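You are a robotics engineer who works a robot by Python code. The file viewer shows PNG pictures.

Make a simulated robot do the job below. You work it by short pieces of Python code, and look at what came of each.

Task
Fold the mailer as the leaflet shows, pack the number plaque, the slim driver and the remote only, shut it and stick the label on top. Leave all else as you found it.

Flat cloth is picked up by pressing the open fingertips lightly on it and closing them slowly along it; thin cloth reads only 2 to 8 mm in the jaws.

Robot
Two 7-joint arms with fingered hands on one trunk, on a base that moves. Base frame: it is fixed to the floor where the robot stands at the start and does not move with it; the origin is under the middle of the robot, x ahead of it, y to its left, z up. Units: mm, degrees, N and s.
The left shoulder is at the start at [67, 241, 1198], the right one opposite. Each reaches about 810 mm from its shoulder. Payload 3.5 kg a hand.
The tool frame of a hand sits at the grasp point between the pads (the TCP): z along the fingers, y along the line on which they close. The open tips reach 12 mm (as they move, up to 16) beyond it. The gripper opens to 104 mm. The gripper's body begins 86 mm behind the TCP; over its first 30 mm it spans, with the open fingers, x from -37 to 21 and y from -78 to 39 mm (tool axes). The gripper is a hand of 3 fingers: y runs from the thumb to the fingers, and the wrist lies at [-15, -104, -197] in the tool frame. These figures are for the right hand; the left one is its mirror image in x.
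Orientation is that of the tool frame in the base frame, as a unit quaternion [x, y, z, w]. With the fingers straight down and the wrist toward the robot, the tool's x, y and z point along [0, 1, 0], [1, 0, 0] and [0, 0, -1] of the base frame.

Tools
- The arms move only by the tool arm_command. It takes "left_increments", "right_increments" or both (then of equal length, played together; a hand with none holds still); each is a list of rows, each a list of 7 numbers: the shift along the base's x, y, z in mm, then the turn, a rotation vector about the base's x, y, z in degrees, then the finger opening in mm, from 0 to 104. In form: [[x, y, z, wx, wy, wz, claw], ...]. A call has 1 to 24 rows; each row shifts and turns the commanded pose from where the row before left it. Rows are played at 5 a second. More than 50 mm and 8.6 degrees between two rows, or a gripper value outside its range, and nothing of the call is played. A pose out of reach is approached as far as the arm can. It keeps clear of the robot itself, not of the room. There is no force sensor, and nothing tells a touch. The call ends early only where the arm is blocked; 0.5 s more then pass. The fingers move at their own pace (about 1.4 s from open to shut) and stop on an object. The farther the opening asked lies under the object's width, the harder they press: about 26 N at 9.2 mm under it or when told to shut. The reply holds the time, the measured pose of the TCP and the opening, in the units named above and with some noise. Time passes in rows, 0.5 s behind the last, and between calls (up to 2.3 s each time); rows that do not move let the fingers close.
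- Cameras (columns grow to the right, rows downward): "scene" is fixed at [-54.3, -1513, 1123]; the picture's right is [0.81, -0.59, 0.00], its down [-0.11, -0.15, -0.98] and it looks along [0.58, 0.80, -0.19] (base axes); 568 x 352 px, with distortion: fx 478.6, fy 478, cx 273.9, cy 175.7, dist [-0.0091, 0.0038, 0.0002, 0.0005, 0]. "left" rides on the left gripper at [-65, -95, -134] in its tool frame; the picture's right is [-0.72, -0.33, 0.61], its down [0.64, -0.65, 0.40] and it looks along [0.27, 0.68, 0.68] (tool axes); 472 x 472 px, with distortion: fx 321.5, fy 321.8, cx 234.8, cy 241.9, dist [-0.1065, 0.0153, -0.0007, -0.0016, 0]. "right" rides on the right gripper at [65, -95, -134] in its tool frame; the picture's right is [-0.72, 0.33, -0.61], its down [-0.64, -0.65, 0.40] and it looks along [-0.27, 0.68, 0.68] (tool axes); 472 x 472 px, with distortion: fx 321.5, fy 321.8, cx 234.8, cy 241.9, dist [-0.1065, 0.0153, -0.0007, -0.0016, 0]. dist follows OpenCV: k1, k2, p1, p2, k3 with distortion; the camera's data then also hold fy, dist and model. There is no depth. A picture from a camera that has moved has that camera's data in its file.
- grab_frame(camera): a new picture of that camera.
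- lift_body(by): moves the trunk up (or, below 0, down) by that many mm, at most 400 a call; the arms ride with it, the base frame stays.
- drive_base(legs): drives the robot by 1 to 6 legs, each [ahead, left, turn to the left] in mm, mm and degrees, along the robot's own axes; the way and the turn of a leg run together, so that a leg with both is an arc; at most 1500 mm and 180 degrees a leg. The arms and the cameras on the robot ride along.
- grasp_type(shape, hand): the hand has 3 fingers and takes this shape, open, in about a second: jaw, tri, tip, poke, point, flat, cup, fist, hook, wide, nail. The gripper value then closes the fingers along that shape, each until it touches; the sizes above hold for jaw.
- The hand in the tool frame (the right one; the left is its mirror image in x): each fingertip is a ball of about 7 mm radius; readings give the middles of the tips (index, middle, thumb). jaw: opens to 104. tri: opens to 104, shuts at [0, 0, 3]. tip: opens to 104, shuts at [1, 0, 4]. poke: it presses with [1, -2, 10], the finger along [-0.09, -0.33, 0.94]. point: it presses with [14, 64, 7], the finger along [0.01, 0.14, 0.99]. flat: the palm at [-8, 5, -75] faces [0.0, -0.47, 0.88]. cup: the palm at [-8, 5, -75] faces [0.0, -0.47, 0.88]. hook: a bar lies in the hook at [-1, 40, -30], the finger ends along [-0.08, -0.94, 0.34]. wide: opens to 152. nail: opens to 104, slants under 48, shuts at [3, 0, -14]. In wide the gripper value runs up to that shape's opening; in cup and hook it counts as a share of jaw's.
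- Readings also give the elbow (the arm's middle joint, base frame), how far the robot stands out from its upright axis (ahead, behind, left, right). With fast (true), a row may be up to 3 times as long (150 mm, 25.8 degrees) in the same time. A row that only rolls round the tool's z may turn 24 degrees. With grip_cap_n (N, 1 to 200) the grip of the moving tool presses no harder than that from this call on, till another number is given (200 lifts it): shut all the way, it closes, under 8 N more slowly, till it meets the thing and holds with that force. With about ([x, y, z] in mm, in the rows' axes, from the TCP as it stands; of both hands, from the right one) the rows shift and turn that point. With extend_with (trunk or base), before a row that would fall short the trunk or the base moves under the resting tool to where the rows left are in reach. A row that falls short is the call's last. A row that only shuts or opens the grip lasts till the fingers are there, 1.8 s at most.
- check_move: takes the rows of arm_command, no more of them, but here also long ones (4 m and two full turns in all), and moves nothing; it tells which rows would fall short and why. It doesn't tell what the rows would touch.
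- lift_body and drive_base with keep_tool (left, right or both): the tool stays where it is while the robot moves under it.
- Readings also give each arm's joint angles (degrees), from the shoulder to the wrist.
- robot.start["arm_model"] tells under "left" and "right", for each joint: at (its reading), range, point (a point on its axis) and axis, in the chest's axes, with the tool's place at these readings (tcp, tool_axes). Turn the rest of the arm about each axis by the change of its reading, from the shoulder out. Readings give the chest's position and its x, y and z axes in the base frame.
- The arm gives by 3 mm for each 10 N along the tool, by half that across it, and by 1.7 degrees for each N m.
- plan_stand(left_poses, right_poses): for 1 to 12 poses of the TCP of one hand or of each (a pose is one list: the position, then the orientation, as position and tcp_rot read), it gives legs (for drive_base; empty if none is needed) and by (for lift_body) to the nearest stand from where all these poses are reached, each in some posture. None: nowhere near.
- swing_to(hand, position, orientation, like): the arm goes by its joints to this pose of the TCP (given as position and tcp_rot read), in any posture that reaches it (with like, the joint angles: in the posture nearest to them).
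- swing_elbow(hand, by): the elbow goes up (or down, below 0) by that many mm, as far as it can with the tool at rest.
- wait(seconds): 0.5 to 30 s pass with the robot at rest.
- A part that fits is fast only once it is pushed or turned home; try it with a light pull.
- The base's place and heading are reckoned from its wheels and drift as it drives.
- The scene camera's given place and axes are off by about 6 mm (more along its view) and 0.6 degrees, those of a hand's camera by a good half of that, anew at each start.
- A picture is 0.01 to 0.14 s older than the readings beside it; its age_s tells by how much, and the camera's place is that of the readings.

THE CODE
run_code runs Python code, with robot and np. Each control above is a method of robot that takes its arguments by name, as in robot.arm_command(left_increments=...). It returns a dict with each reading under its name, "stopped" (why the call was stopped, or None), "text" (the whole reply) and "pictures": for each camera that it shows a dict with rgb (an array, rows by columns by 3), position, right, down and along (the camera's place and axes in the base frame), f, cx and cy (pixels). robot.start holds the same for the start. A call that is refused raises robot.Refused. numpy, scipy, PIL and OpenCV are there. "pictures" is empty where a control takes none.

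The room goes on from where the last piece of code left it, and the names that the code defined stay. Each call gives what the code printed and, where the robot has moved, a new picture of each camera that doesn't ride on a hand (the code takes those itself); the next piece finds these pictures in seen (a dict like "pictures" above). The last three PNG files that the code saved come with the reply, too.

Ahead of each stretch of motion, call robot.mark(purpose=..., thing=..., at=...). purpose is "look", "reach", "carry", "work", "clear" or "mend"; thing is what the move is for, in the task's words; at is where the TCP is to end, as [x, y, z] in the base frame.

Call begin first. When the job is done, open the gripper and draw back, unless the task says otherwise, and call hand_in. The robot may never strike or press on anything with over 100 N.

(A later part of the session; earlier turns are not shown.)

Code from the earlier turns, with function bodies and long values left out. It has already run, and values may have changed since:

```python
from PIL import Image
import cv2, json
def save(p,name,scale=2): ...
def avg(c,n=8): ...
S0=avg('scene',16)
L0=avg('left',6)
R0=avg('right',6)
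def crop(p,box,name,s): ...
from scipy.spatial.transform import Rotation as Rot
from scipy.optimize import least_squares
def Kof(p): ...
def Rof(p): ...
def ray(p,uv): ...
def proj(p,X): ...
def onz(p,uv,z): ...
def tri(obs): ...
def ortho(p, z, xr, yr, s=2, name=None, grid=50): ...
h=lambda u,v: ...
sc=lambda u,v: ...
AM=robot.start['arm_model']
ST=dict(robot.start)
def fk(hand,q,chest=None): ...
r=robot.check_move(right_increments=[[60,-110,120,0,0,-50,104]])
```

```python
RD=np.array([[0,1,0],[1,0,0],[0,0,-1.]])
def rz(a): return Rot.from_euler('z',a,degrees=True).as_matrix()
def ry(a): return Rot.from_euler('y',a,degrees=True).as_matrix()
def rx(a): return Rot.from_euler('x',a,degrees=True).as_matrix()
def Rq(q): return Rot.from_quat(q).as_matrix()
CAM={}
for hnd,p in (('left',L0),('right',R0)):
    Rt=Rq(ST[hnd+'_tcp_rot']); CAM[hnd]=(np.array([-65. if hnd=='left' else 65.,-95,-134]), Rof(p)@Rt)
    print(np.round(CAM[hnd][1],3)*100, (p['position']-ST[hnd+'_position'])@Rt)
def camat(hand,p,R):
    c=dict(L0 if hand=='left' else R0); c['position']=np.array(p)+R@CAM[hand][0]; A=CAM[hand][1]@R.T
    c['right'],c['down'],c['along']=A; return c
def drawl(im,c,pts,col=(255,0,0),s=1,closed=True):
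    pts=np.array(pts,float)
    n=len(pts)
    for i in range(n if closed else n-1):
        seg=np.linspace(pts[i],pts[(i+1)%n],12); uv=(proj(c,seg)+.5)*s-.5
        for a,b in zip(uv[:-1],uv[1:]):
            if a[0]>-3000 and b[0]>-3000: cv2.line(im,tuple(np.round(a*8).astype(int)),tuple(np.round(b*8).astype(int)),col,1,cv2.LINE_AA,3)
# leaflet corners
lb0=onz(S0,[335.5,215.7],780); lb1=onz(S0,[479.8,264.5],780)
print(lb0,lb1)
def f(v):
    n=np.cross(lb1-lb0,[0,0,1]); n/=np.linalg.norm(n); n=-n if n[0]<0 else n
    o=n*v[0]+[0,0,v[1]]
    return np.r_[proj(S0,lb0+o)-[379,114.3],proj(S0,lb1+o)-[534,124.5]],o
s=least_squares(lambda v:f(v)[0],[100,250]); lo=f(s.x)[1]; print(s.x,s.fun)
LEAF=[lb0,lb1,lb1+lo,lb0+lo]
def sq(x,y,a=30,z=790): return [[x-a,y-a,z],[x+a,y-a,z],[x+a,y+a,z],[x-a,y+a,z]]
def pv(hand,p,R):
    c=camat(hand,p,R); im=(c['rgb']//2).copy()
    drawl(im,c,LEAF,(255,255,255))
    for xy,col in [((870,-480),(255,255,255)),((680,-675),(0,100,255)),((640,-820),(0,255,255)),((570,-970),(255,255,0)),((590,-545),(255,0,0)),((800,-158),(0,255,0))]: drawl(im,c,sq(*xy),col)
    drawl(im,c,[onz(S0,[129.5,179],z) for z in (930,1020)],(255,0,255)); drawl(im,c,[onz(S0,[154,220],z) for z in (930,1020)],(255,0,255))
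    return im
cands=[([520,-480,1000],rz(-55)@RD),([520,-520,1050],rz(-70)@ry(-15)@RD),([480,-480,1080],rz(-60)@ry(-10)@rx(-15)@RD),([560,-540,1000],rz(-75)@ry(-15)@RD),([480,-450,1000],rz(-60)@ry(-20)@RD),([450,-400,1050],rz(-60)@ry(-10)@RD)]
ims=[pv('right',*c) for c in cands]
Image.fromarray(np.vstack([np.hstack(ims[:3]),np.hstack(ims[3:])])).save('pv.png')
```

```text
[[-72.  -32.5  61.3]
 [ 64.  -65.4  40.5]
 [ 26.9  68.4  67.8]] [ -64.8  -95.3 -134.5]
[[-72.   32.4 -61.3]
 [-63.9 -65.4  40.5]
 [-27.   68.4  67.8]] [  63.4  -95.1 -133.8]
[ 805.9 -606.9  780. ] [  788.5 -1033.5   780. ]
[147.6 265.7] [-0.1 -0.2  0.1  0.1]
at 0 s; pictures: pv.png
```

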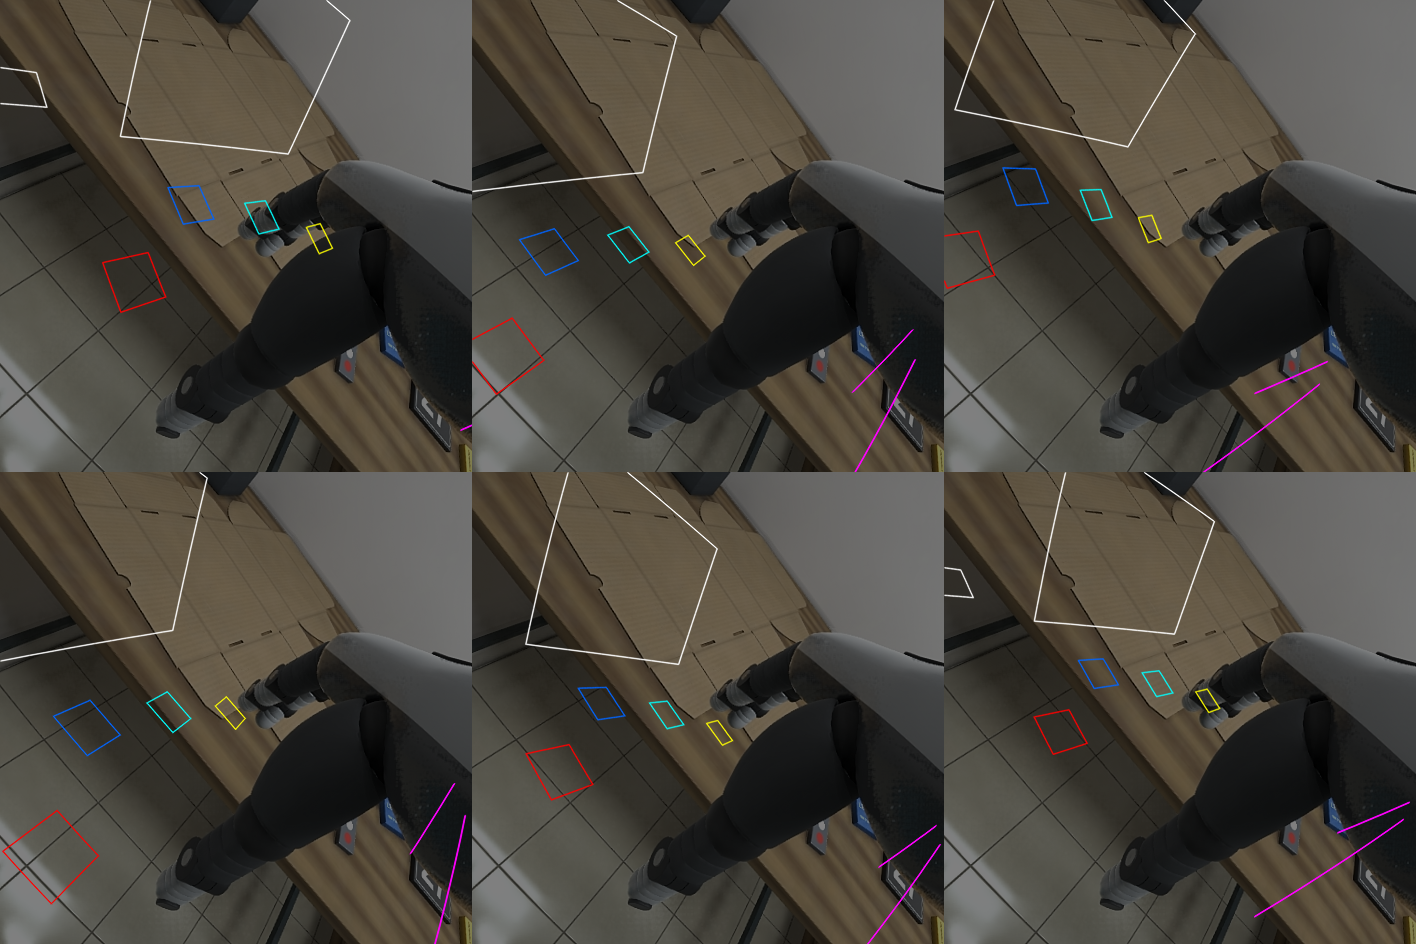

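```python
CMD={'left':[np.array([395.3,110.3,903.6]),RD.copy(),104.],'right':[np.array([396.,-259.2,937.8]),RD.copy(),104.]}
LOG=[]
def upd(r,show=True):
    for k,v in r.items():
        if k not in('pictures',): ST[k]=v
    LOG.append({k:v for k,v in r.items() if k!='pictures'})
    if show:
        print('t',r.get('t'),'stopped',r['stopped'],'base',r.get('robot x, y, heading'),'chest',r.get('chest position'))
        for hd in ['left','right']:
            p=np.array(r[hd+'_position']); R=Rq(r[hd+'_tcp_rot'])
            print(' ',hd,p,'err',p-CMD[hd][0],'rot err',Rot.from_matrix(R@CMD[hd][1].T).as_rotvec(degrees=True),'w',r[hd+'_gripper_width'],'elbow',r[hd+'_elbow'],'q',r[hd+'_joint angles'])
    return r
def slerp(R0_,R1_,t): return Rot.from_rotvec(Rot.from_matrix(R1_@R0_.T).as_rotvec()*t).as_matrix()@R0_
def interp(start,wps,step=40,ang=8,nmin=1):
    out=[]; p0,Ra,c0=start
    for w in wps:
        p1,Rb,c1=np.array(w[0],float),w[1],w[2]
        st=w[3] if len(w)>3 else step
        a=np.degrees(Rot.from_matrix(Rb@Ra.T).magnitude())
        n=max(nmin,int(np.ceil(np.linalg.norm(p1-p0)/st-1e-6)),int(np.ceil(a/ang-1e-6)))
        for i in range(1,n+1): out.append((p0+(p1-p0)*i/n,slerp(Ra,Rb,i/n),c0+(c1-c0)*i/n))
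        p0,Ra,c0=p1,Rb,c1
    return out
def torows(start,poses):
    rows=[]; p0,Ra,_=start
    for p,R,c in poses:
        rows.append([float(v) for v in np.r_[p-p0,Rot.from_matrix(R@Ra.T).as_rotvec(degrees=True),c]]); p0,Ra=p,R
    return rows
def play(left=None,right=None,show=True,**kw):
    P_={k:list(v) for k,v in (('left',left),('right',right)) if v}
    n=max(len(v) for v in P_.values())
    for v in P_.values():
        while len(v)<n: v.append(v[-1])
    nc=int(np.ceil(n/24)); m=int(np.ceil(n/nc))
    for i in range(0,n,m):
        a={k+'_increments':torows(CMD[k],v[i:i+m]) for k,v in P_.items()}
        r=robot.arm_command(**a,**kw)
        for k,v in P_.items():
            e=v[i:i+m][-1]; CMD[k]=[np.array(e[0]),e[1],e[2]]
        upd(r,show and (i+m>=n or r['stopped'] is not None))
        if r['stopped']: print(r['text']); break
    return r
def go(left=None,right=None,step=40,ang=8,show=True,**kw):
    return play(interp(CMD['left'],left,step,ang) if left else None, interp(CMD['right'],right,step,ang) if right else None,show,**kw)
def chk(hand,poses):
    k=max(1,int(np.ceil(len(poses)/24))); ps=poses[::-1][::k][::-1]
    r=robot.check_move(**{hand+'_increments':torows(CMD[hand],ps)}); print(r['text']); return r
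VIEWS=[('left',L0,dict(robot.start)),('right',R0,dict(robot.start))]
def snap(hand,n=4,name=None,s=2):
    p=avg(hand,n); VIEWS.append((hand,p,dict(ST))); p['id']=len(VIEWS)-1
    if name: save(p,name,s)
    return p
Rl=rz(-60)@ry(-10)@rx(-15)@RD
robot.mark(purpose='look',thing='leaflet, items and room beside the table',at=[480,-480,1080])
go(right=[([470,-400,1030],slerp(RD,Rl,.55),104)])
A1=snap('right',6,'a1.png')
go(right=[([480,-480,1080],Rl,104)])
A2=snap('right',6,'a2.png')
```

```text
t 1.6 stopped None base [-0.3, 2.1, 0.1] chest [48.2, -0.7, 1201.1]
  left [394.8 110.9 903.5] err [-0.5  0.6 -0.1] rot err [0. 0. 0.] w 103.7 elbow [121.0, 227.1, 899.1] q [13.2, -0.4, -28.3, 136.6, -15.3, -107.9, 19.6]
  right [ 466.4 -401.1 1027.8] err [-3.6 -1.1 -2.2] rot err [ 0.1  0.3 -0.2] w 103.4 elbow [197.7, -497.0, 1100.2] q [52.2, 61.3, -30.6, 124.2, 36.9, -112.2, 61.5]
t 2.9 stopped None base [-0.3, 2.1, 0.1] chest [49.3, 0.3, 1198.1]
  left [394.9 111.7 903.1] err [-0.4  1.4 -0.5] rot err [0.1 0.1 0. ] w 103.7 elbow [122.0, 223.4, 897.8] q [13.6, -0.5, -28.3, 136.9, -15.4, -108.5, 19.5]
  right [ 479.7 -480.7 1079.4] err [-0.3 -0.7 -0.6] rot err [ 0.1 -0.1  0.2] w 103.4 elbow [214.6, -505.8, 1212.3] q [105.1, 66.1, -88.3, 106.9, 47.5, -114.8, 83.1]
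at 3 s; pictures: scene, a1.png, a2.png
```

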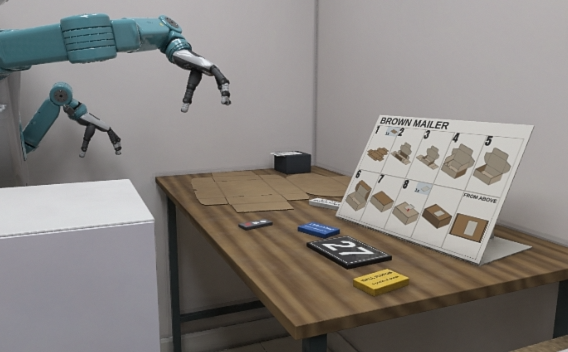

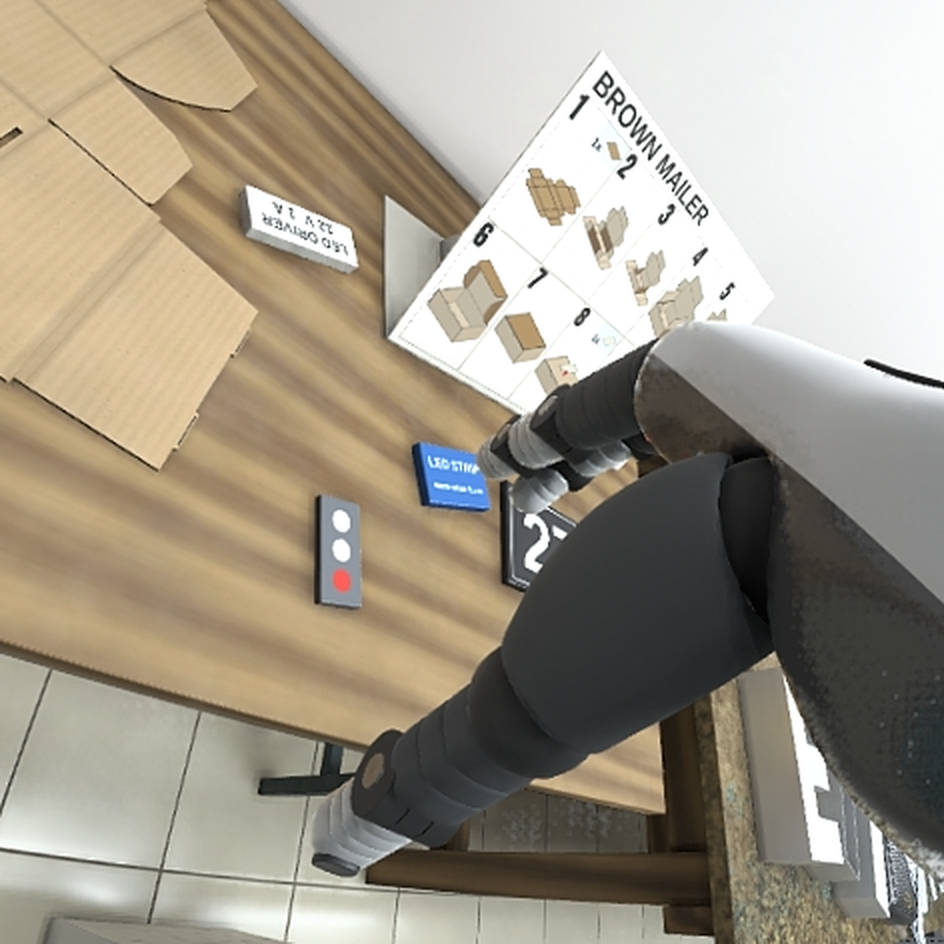

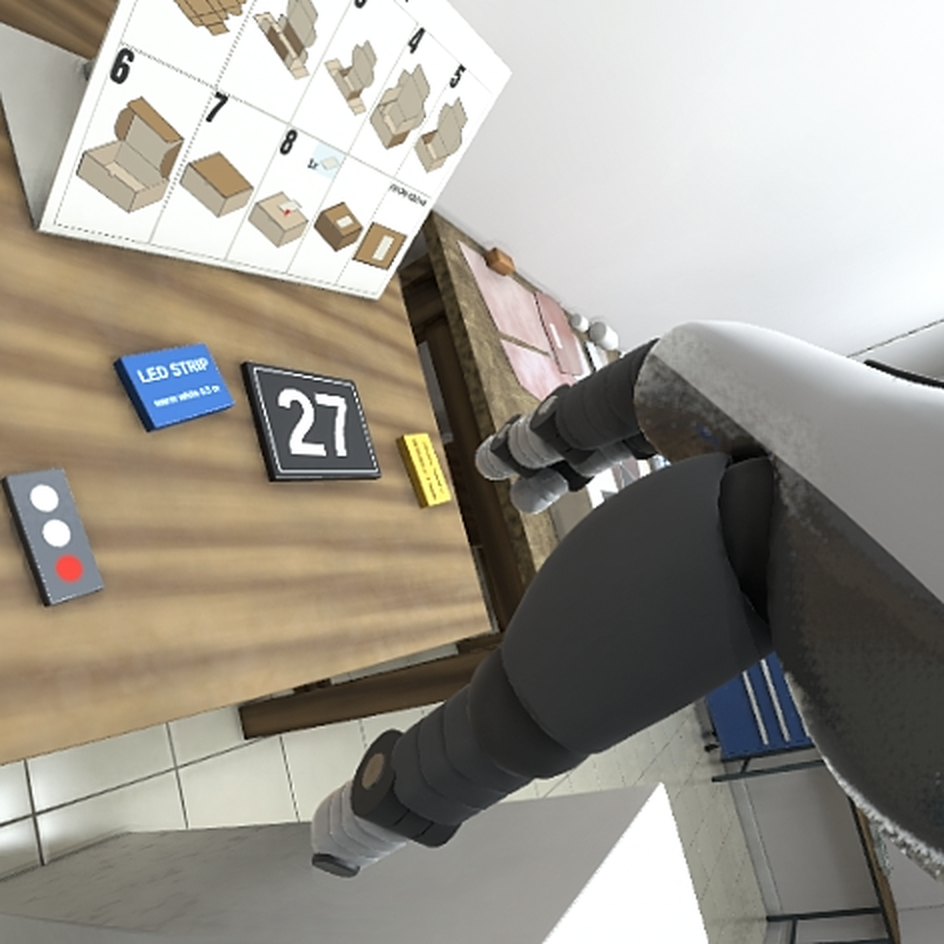

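```python
X,e=tri([(A2,h(662,783)),(S0,np.array([154,220]))]); print(X,e)
print(tri([(A2,h(662,783)),(S0,np.array([129.5,179]))]))
zc=X[2]; print(onz(S0,[129.5,179],zc),onz(S0,[0,187],zc),onz(S0,[0,238],zc), onz(A2,h(545,944),zc),onz(A2,h(710,944),zc))
def rect(p,O,U,V,w,hh,s,name=None):
    a,b=np.meshgrid(np.arange(0,w,1/s),np.arange(0,hh,1/s)); X=O+a[...,None]*U+b[...,None]*V
    uv=proj(p,X).astype(np.float32); im=cv2.remap(p['rgb'],uv[...,0],uv[...,1],cv2.INTER_CUBIC)
    if name: Image.fromarray(im).save(name)
    return im
un=lambda v:np.array(v,float)/np.linalg.norm(v)
rect(A1,lb0+lo,un(lb1-lb0),un(-lo),430,305,3.5,'l1.png');rect(A2,lb0+lo,un(lb1-lb0),un(-lo),430,305,3.5,'l2.png');
ortho(A1,782,(450,1300),(-1000,-100),1.5,'oR.png');
```

```text
[ 175.5 -913.9  946.1] [array([-1. , -2.2]), array([-3.4, -0.6])]
(array([ 195.3, -836. ,  980.9]), [array([ 6.2, 10.1]), array([12.8,  3.9])])
[ 250.2 -619.6  946.1] [  38.  -556.9  946.1] [   0.5 -886.2  946.1] [ 234.7 -636.6  946.1] [   8.7 -882.   946.1]
at 3 s; pictures: l1.png, l2.png, oR.png
```

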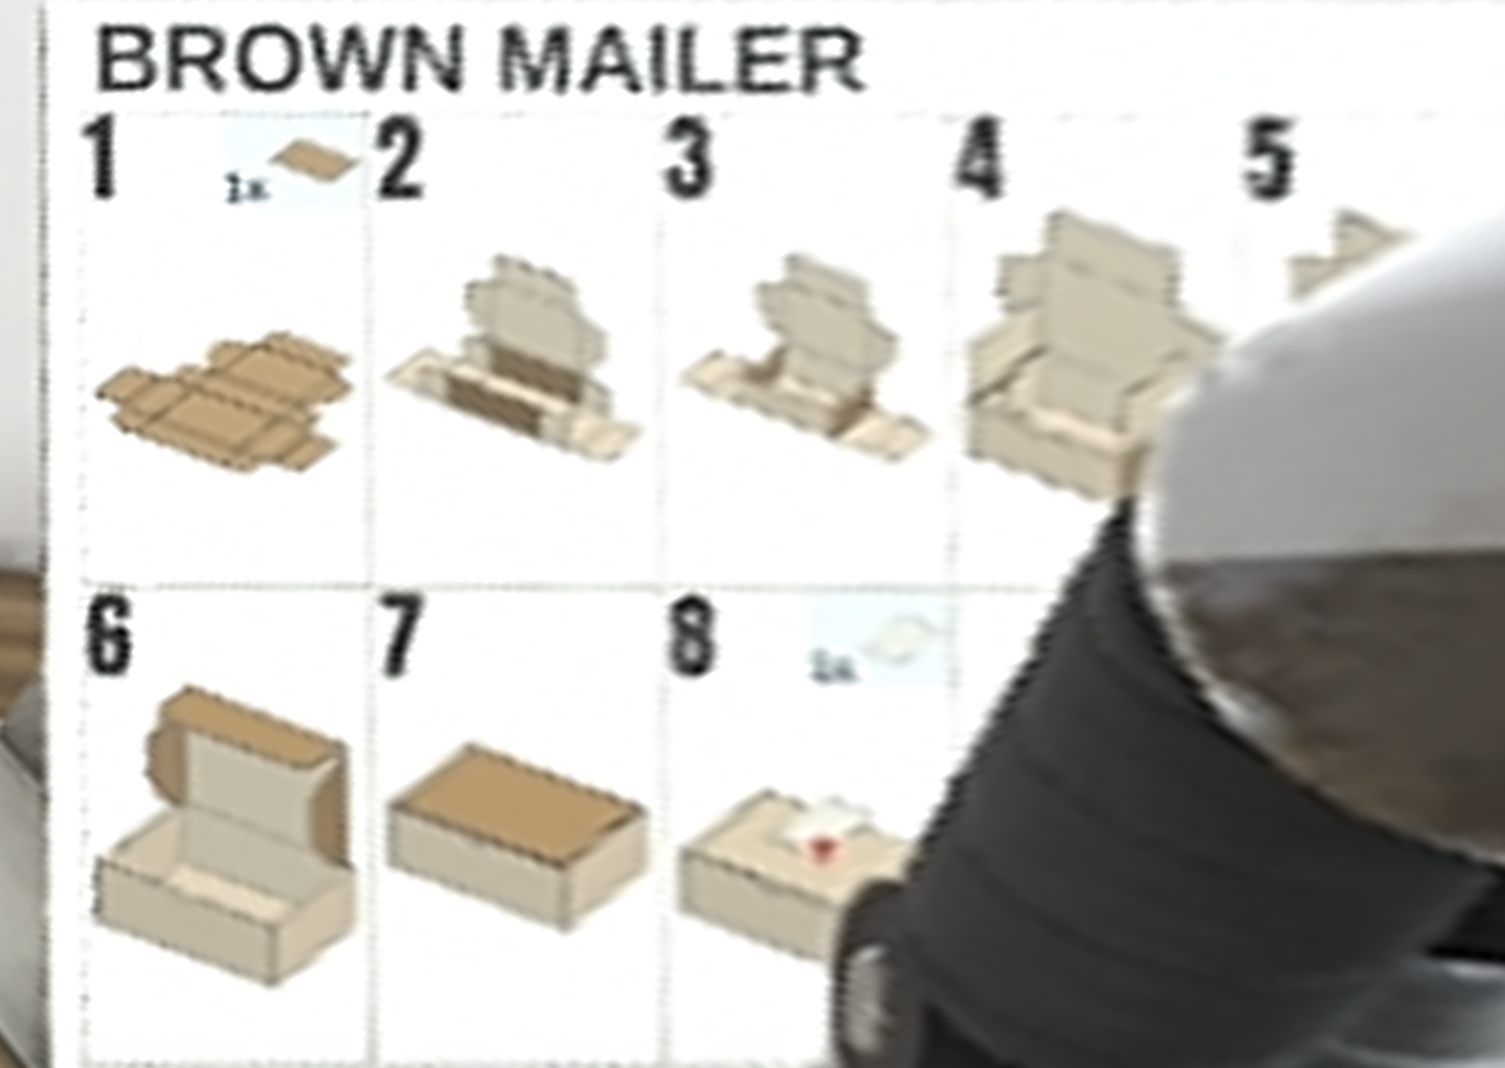

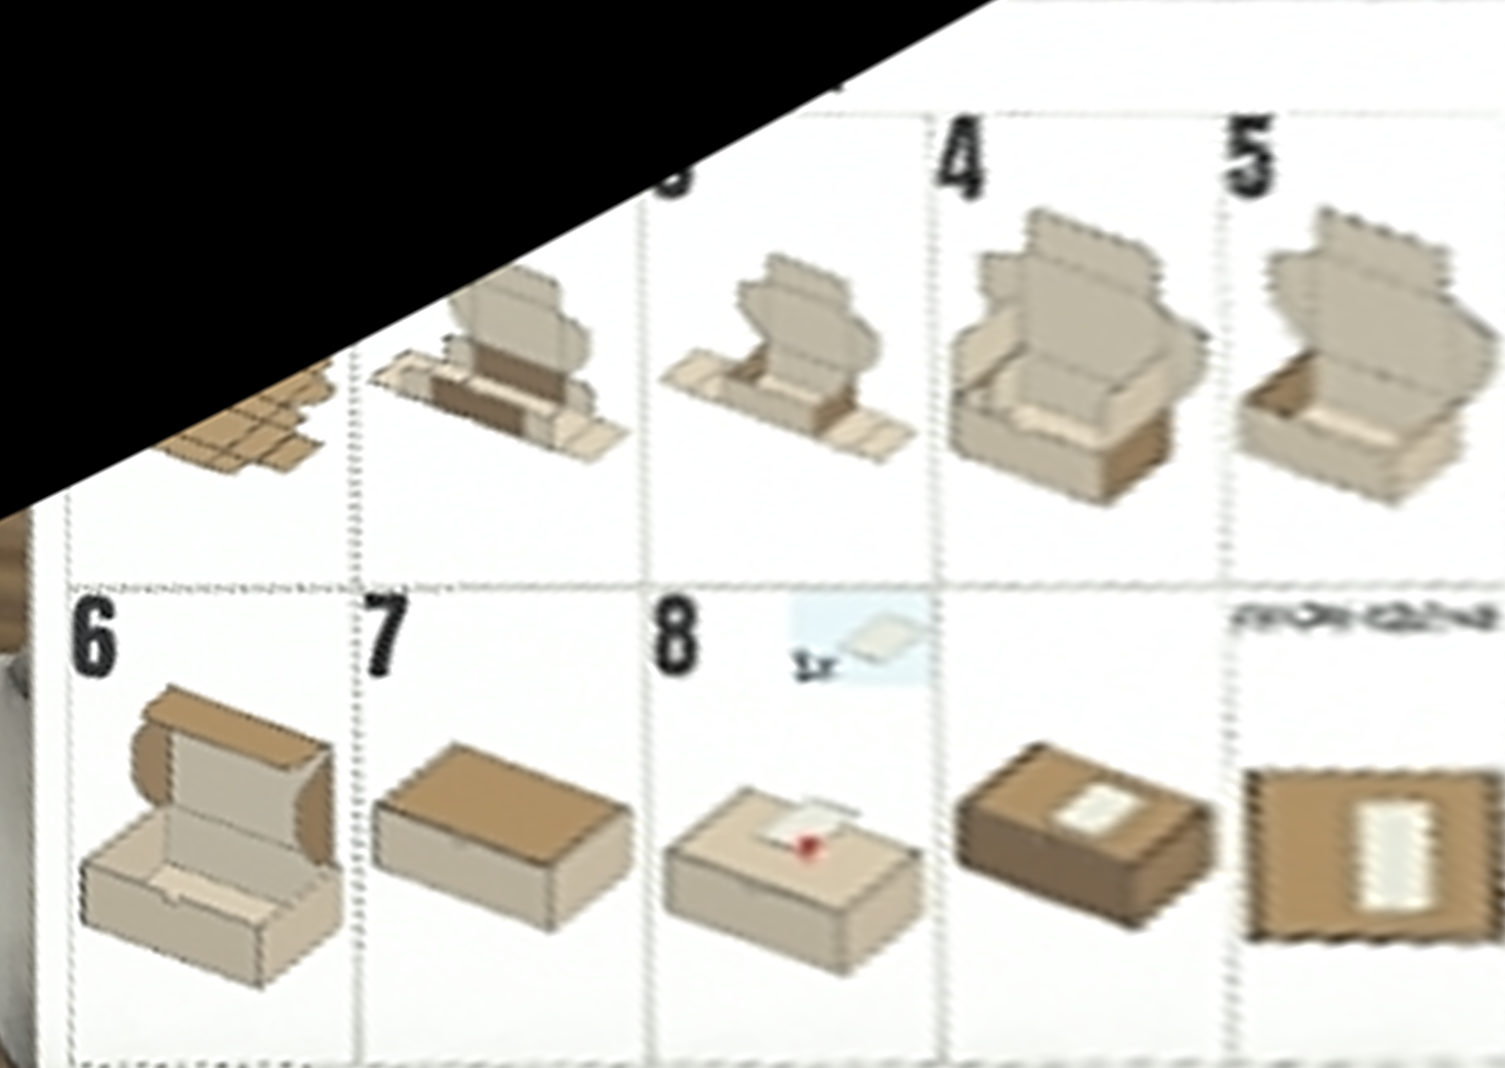

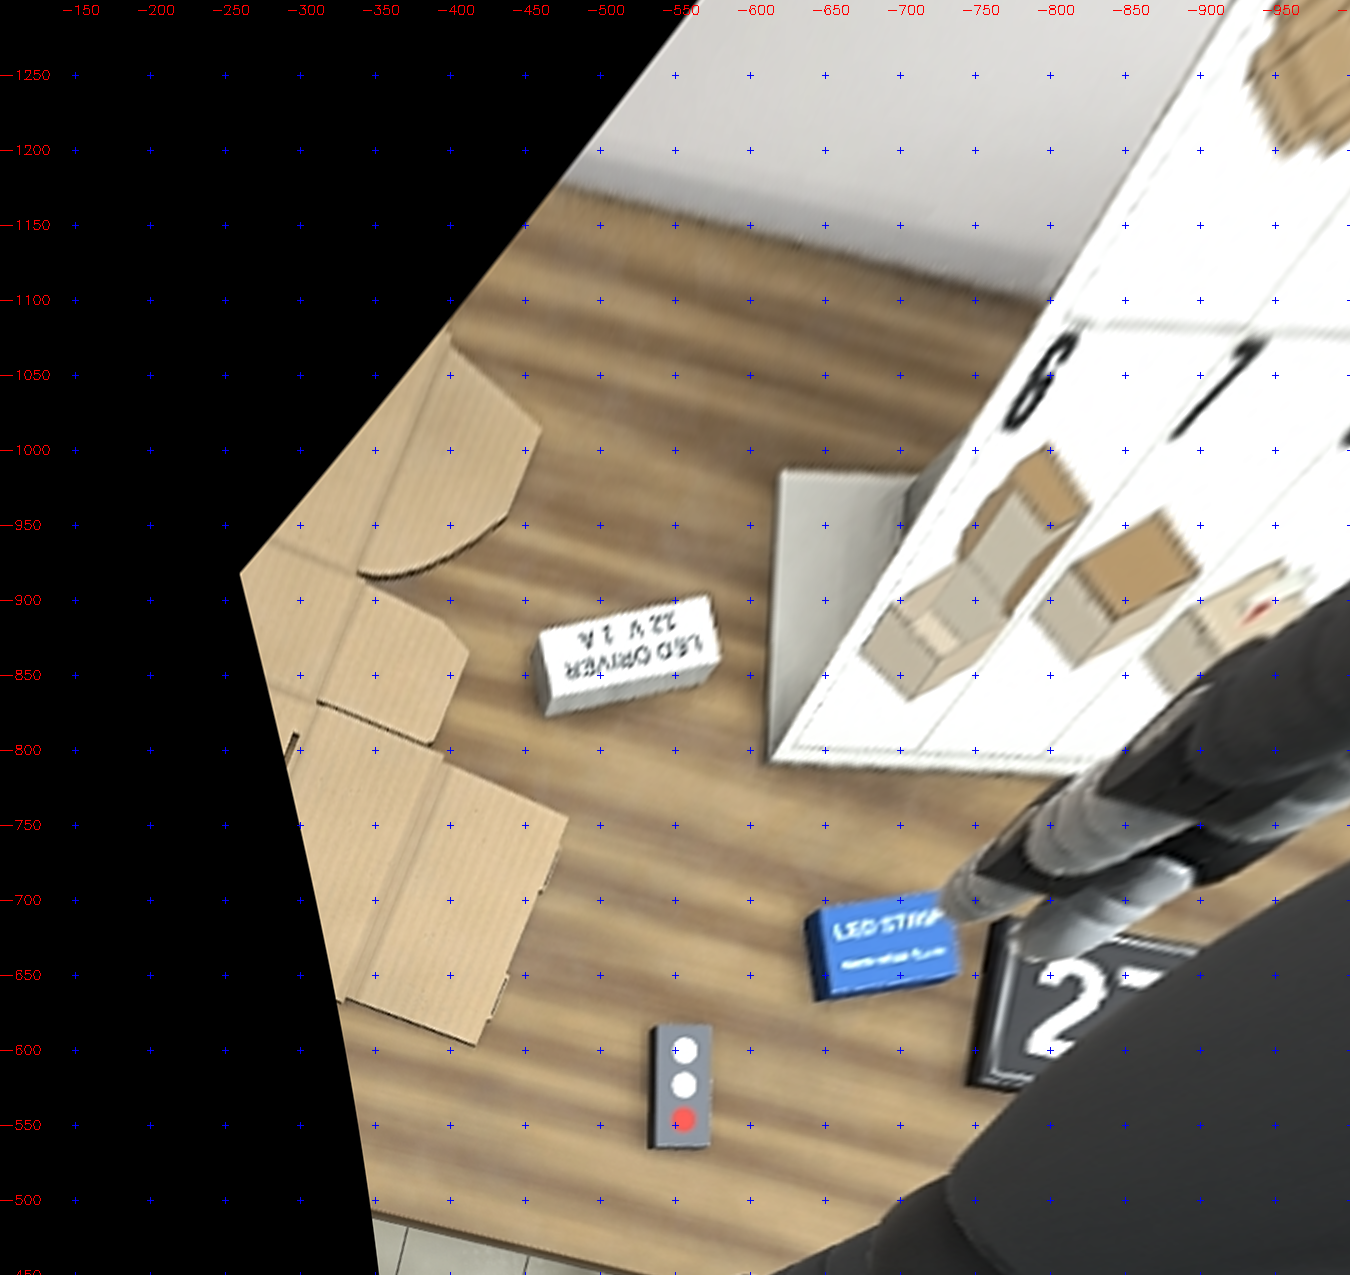

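```python
def sync():
    for hd in CMD: CMD[hd][0]=np.array(ST[hd+'_position'],float); CMD[hd][1]=Rq(ST[hd+'_tcp_rot'])
robot.mark(purpose='reach',thing='mailer',at=[654,-117,903])
r=robot.drive_base(legs=[[258,-113,-12.5]]); upd(r,False); sync(); print(r['text'])
B1=snap('left',6,'a1.png'); B2=snap('right',6,'a2.png')
```

```text
t: 5.5
left_position: [648.4, -117.7, 902.8]
left_tcp_rot: [0.782, 0.624, 0.0, 0.0]
left_gripper_width: 103.7
left_shape: jaw
left_fingertips: [[-6.0, 58.2, 3.2], [10.1, 58.5, 4.6], [0.2, -58.6, 1.8]]
left_joint angles: [13.6, -0.5, -28.3, 136.9, -15.4, -108.5, 19.6]
left_elbow: [409.0, 52.2, 895.2]
right_position: [600.7, -713.6, 1079.5]
right_tcp_rot: [0.978, 0.137, -0.116, 0.103]
right_gripper_width: 103.4
right_shape: jaw
right_fingertips: [[6.5, 57.9, 2.6], [-11.8, 58.4, 3.9], [1.0, -59.1, 2.0]]
right_joint angles: [104.9, 66.1, -88.1, 106.8, 47.5, -115.0, 83.0]
right_elbow: [337.3, -679.5, 1215.7]
trunk travel left (down, up): [-292.0, 462.0]
robot x, y, heading: [242.2, -137.2, -12.6]
stands out: [529.0, 240.0, 301.0, 570.0]
chest position: [287.6, -149.5, 1199.0]
chest axes: [[0.9666, -0.2187, -0.134], [0.2207, 0.9753, 0.0001], [0.1307, -0.0297, 0.991]]
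at 6 s; pictures: scene, a1.png, a2.png
```

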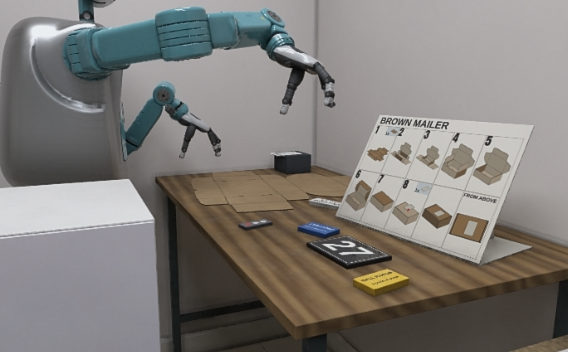

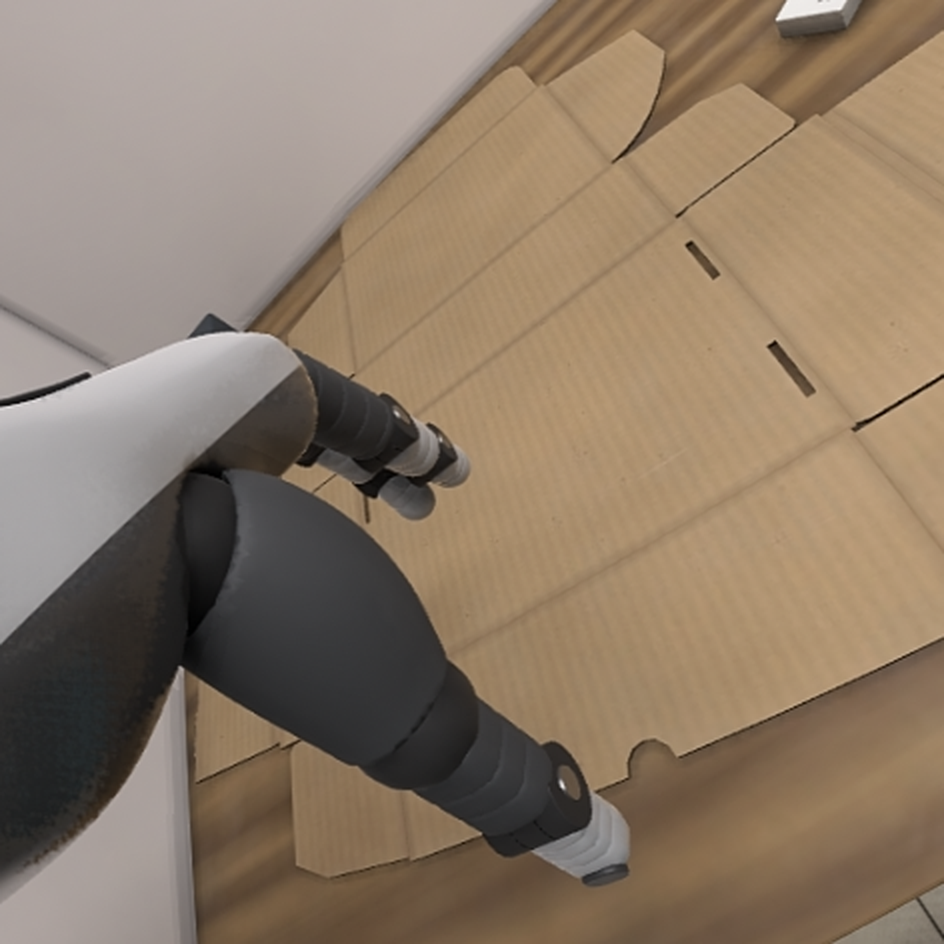

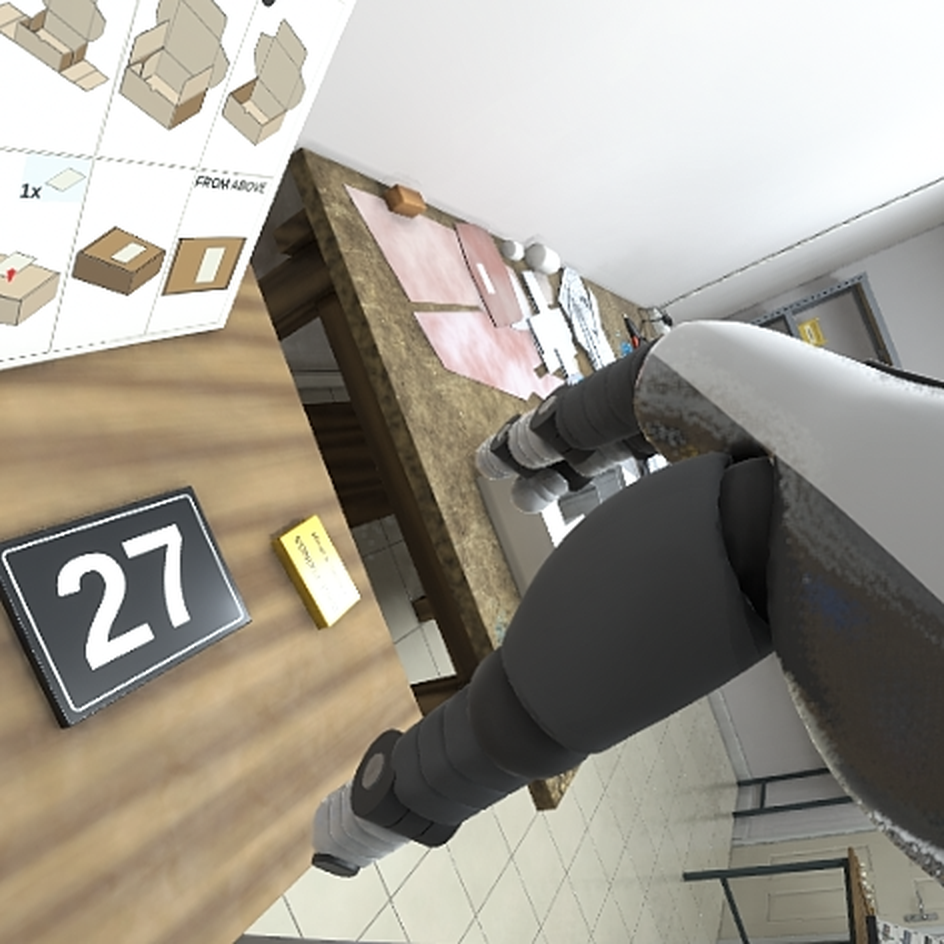

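```python
class Fr:
    def __init__(s,o,yaw): s.o=np.array(o,float); s.yaw=yaw; s.R=rz(yaw)
    def p(s,*v): return s.o+np.array(v[0] if len(v)==1 else v,float)@s.R.T
    def inv(s,p): return (np.array(p,float)-s.o)@s.R
    def pose(s,p,R,c,*a): return (s.p(p),s.R@R,c)+a
def orthoF(p,F,z,xr,yr,s=2,name=None,grid=50):
    q=dict(p); q['position']=F.inv(p['position'])
    for k in ('right','down','along'): q[k]=np.array(p[k])@F.R
    return ortho(q,z,xr,yr,s,name,grid)
W=Fr([630,215,779],-12.6)
B=Fr([797,-158,779],-22)
orthoF(B1,B,3,(-230,450),(-340,340),2,'oL.png');
orthoF(B2,W,10,(50,400),(-1280,-850),2.5,'oR.png');
rect(B2,lb0+lo+un(lb1-lb0)*150+un(-lo)*50,un(lb1-lb0),un(-lo),300,260,5,'l2.png');
```

```text
at 6 s; pictures: oL.png, oR.png, l2.png
```

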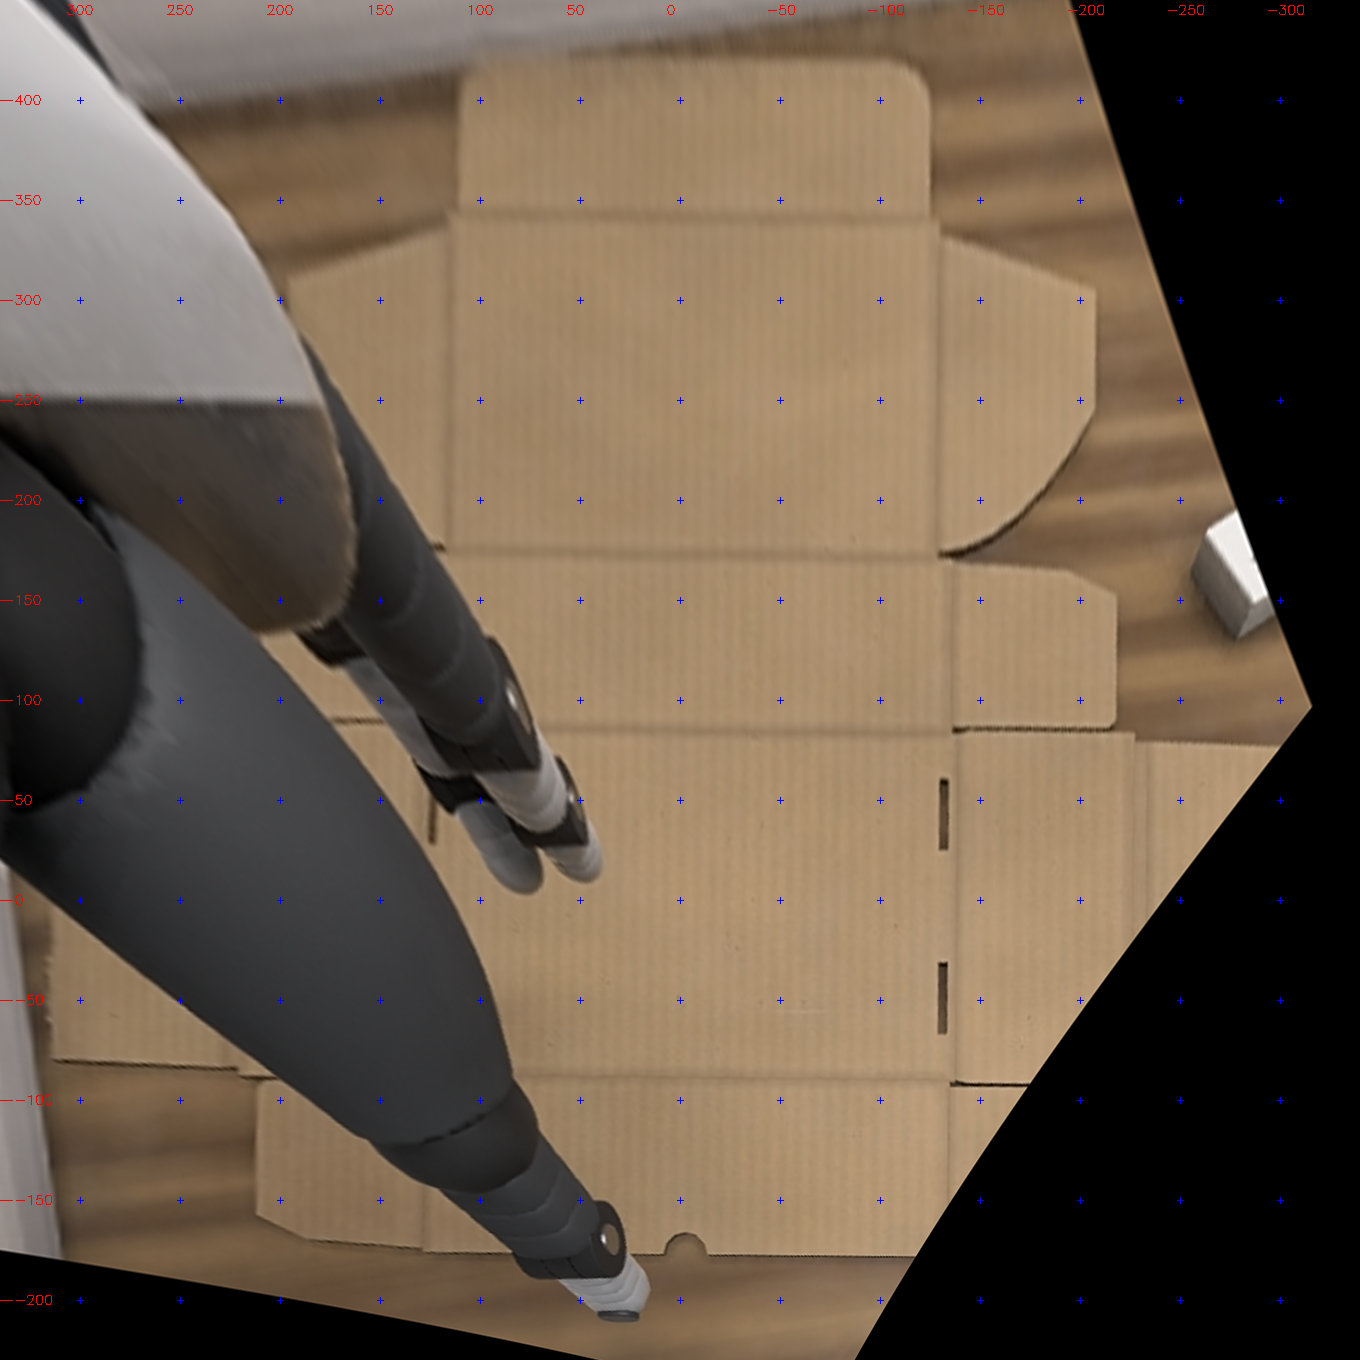

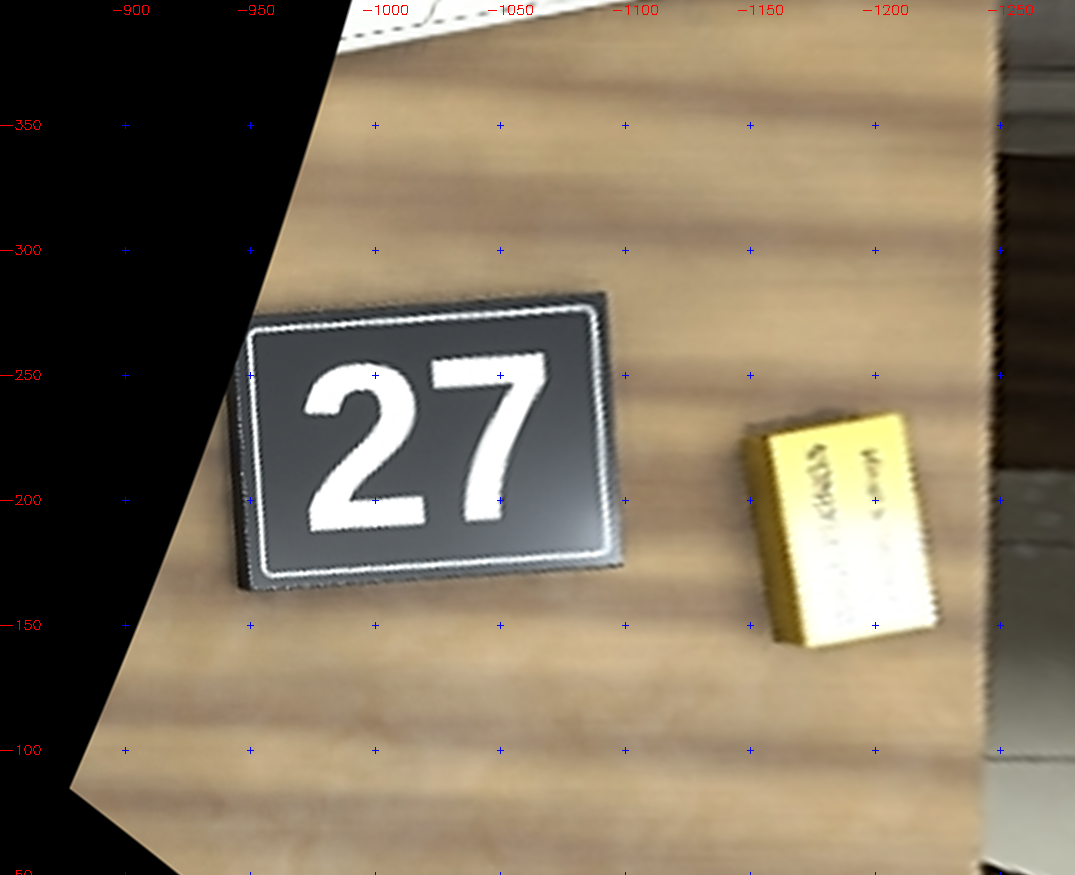

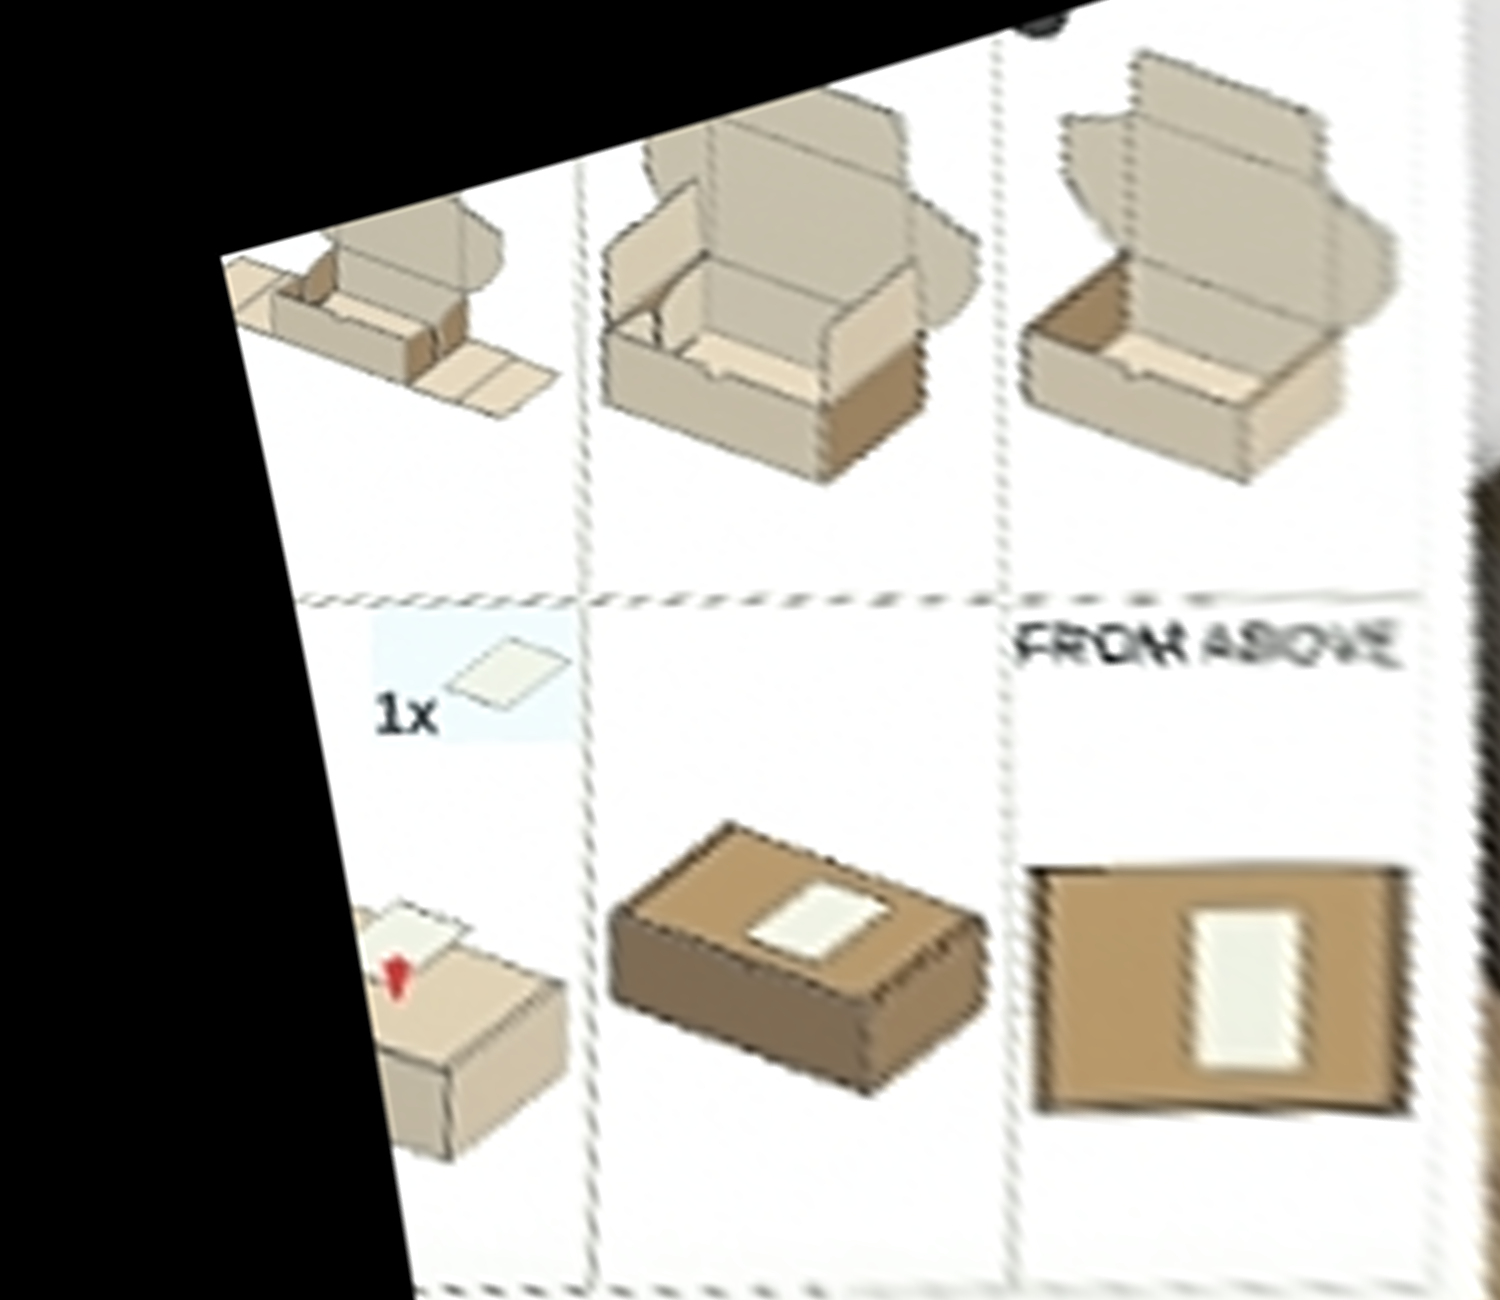

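```python
B=Fr([796,-160,779],-22.4)
robot.mark(purpose='reach',thing='mailer',at=B.p(0,-170,60).tolist())
go(right=[B.pose([-60,-330,190],rz(-8)@ry(-8)@RD,80)],step=35,ang=7)
C2=snap('right',6,'a1.png')
go(right=[B.pose([0,-175,60],RD,14)],left=[B.pose([25,50,60],RD,14)],step=35)
D1=snap('left',6,'a2.png'); D2=snap('right',6,'a3.png')
print(ST['left_fingertips'],ST['right_fingertips'])
```

```text
t 7.8 stopped None base [242.3, -137.2, -12.7] chest [286.1, -150.1, 1200.7]
  left [ 648.3 -117.8  903. ] err [-0.1 -0.1  0.2] rot err [0. 0. 0.] w 103.7 elbow [407.4, 54.7, 903.0] q [13.2, -0.3, -28.3, 136.5, -15.3, -107.8, 19.7]
  right [ 613.9 -440.7  969.9] err [-0.9  1.5  0.9] rot err [-0.1  0.   0.2] w 83.0 elbow [400.3, -651.4, 1162.4] q [87.9, 53.0, -91.9, 141.6, 35.3, -100.4, 102.7]
t 9.8 stopped None base [242.3, -137.2, -12.7] chest [286.4, -149.4, 1198.2]
  left [ 837.8 -125.5  840.4] err [-0.4 -2.2  1.4] rot err [ 0.1 -0.1  0.2] w 15.3 elbow [538.4, 93.6, 949.5] q [37.5, 11.9, -25.3, 92.0, 13.0, -78.2, 17.1]
  right [ 730.7 -320.5  840.2] err [1.4 1.3 1.2] rot err [ 0.2 -0.1 -0.2] w 17.0 elbow [504.7, -537.1, 1099.5] q [78.9, 22.4, -97.2, 99.7, 32.6, -81.2, 96.8]
[[-6.4, 10.9, 2.9], [11.1, 12.3, 2.4], [-1.4, -13.4, 1.5]] [[6.4, 11.6, 3.5], [-10.6, 15.0, 4.4], [1.0, -14.2, 2.4]]
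at 10 s; pictures: scene, a1.png, a2.png, a3.png
```

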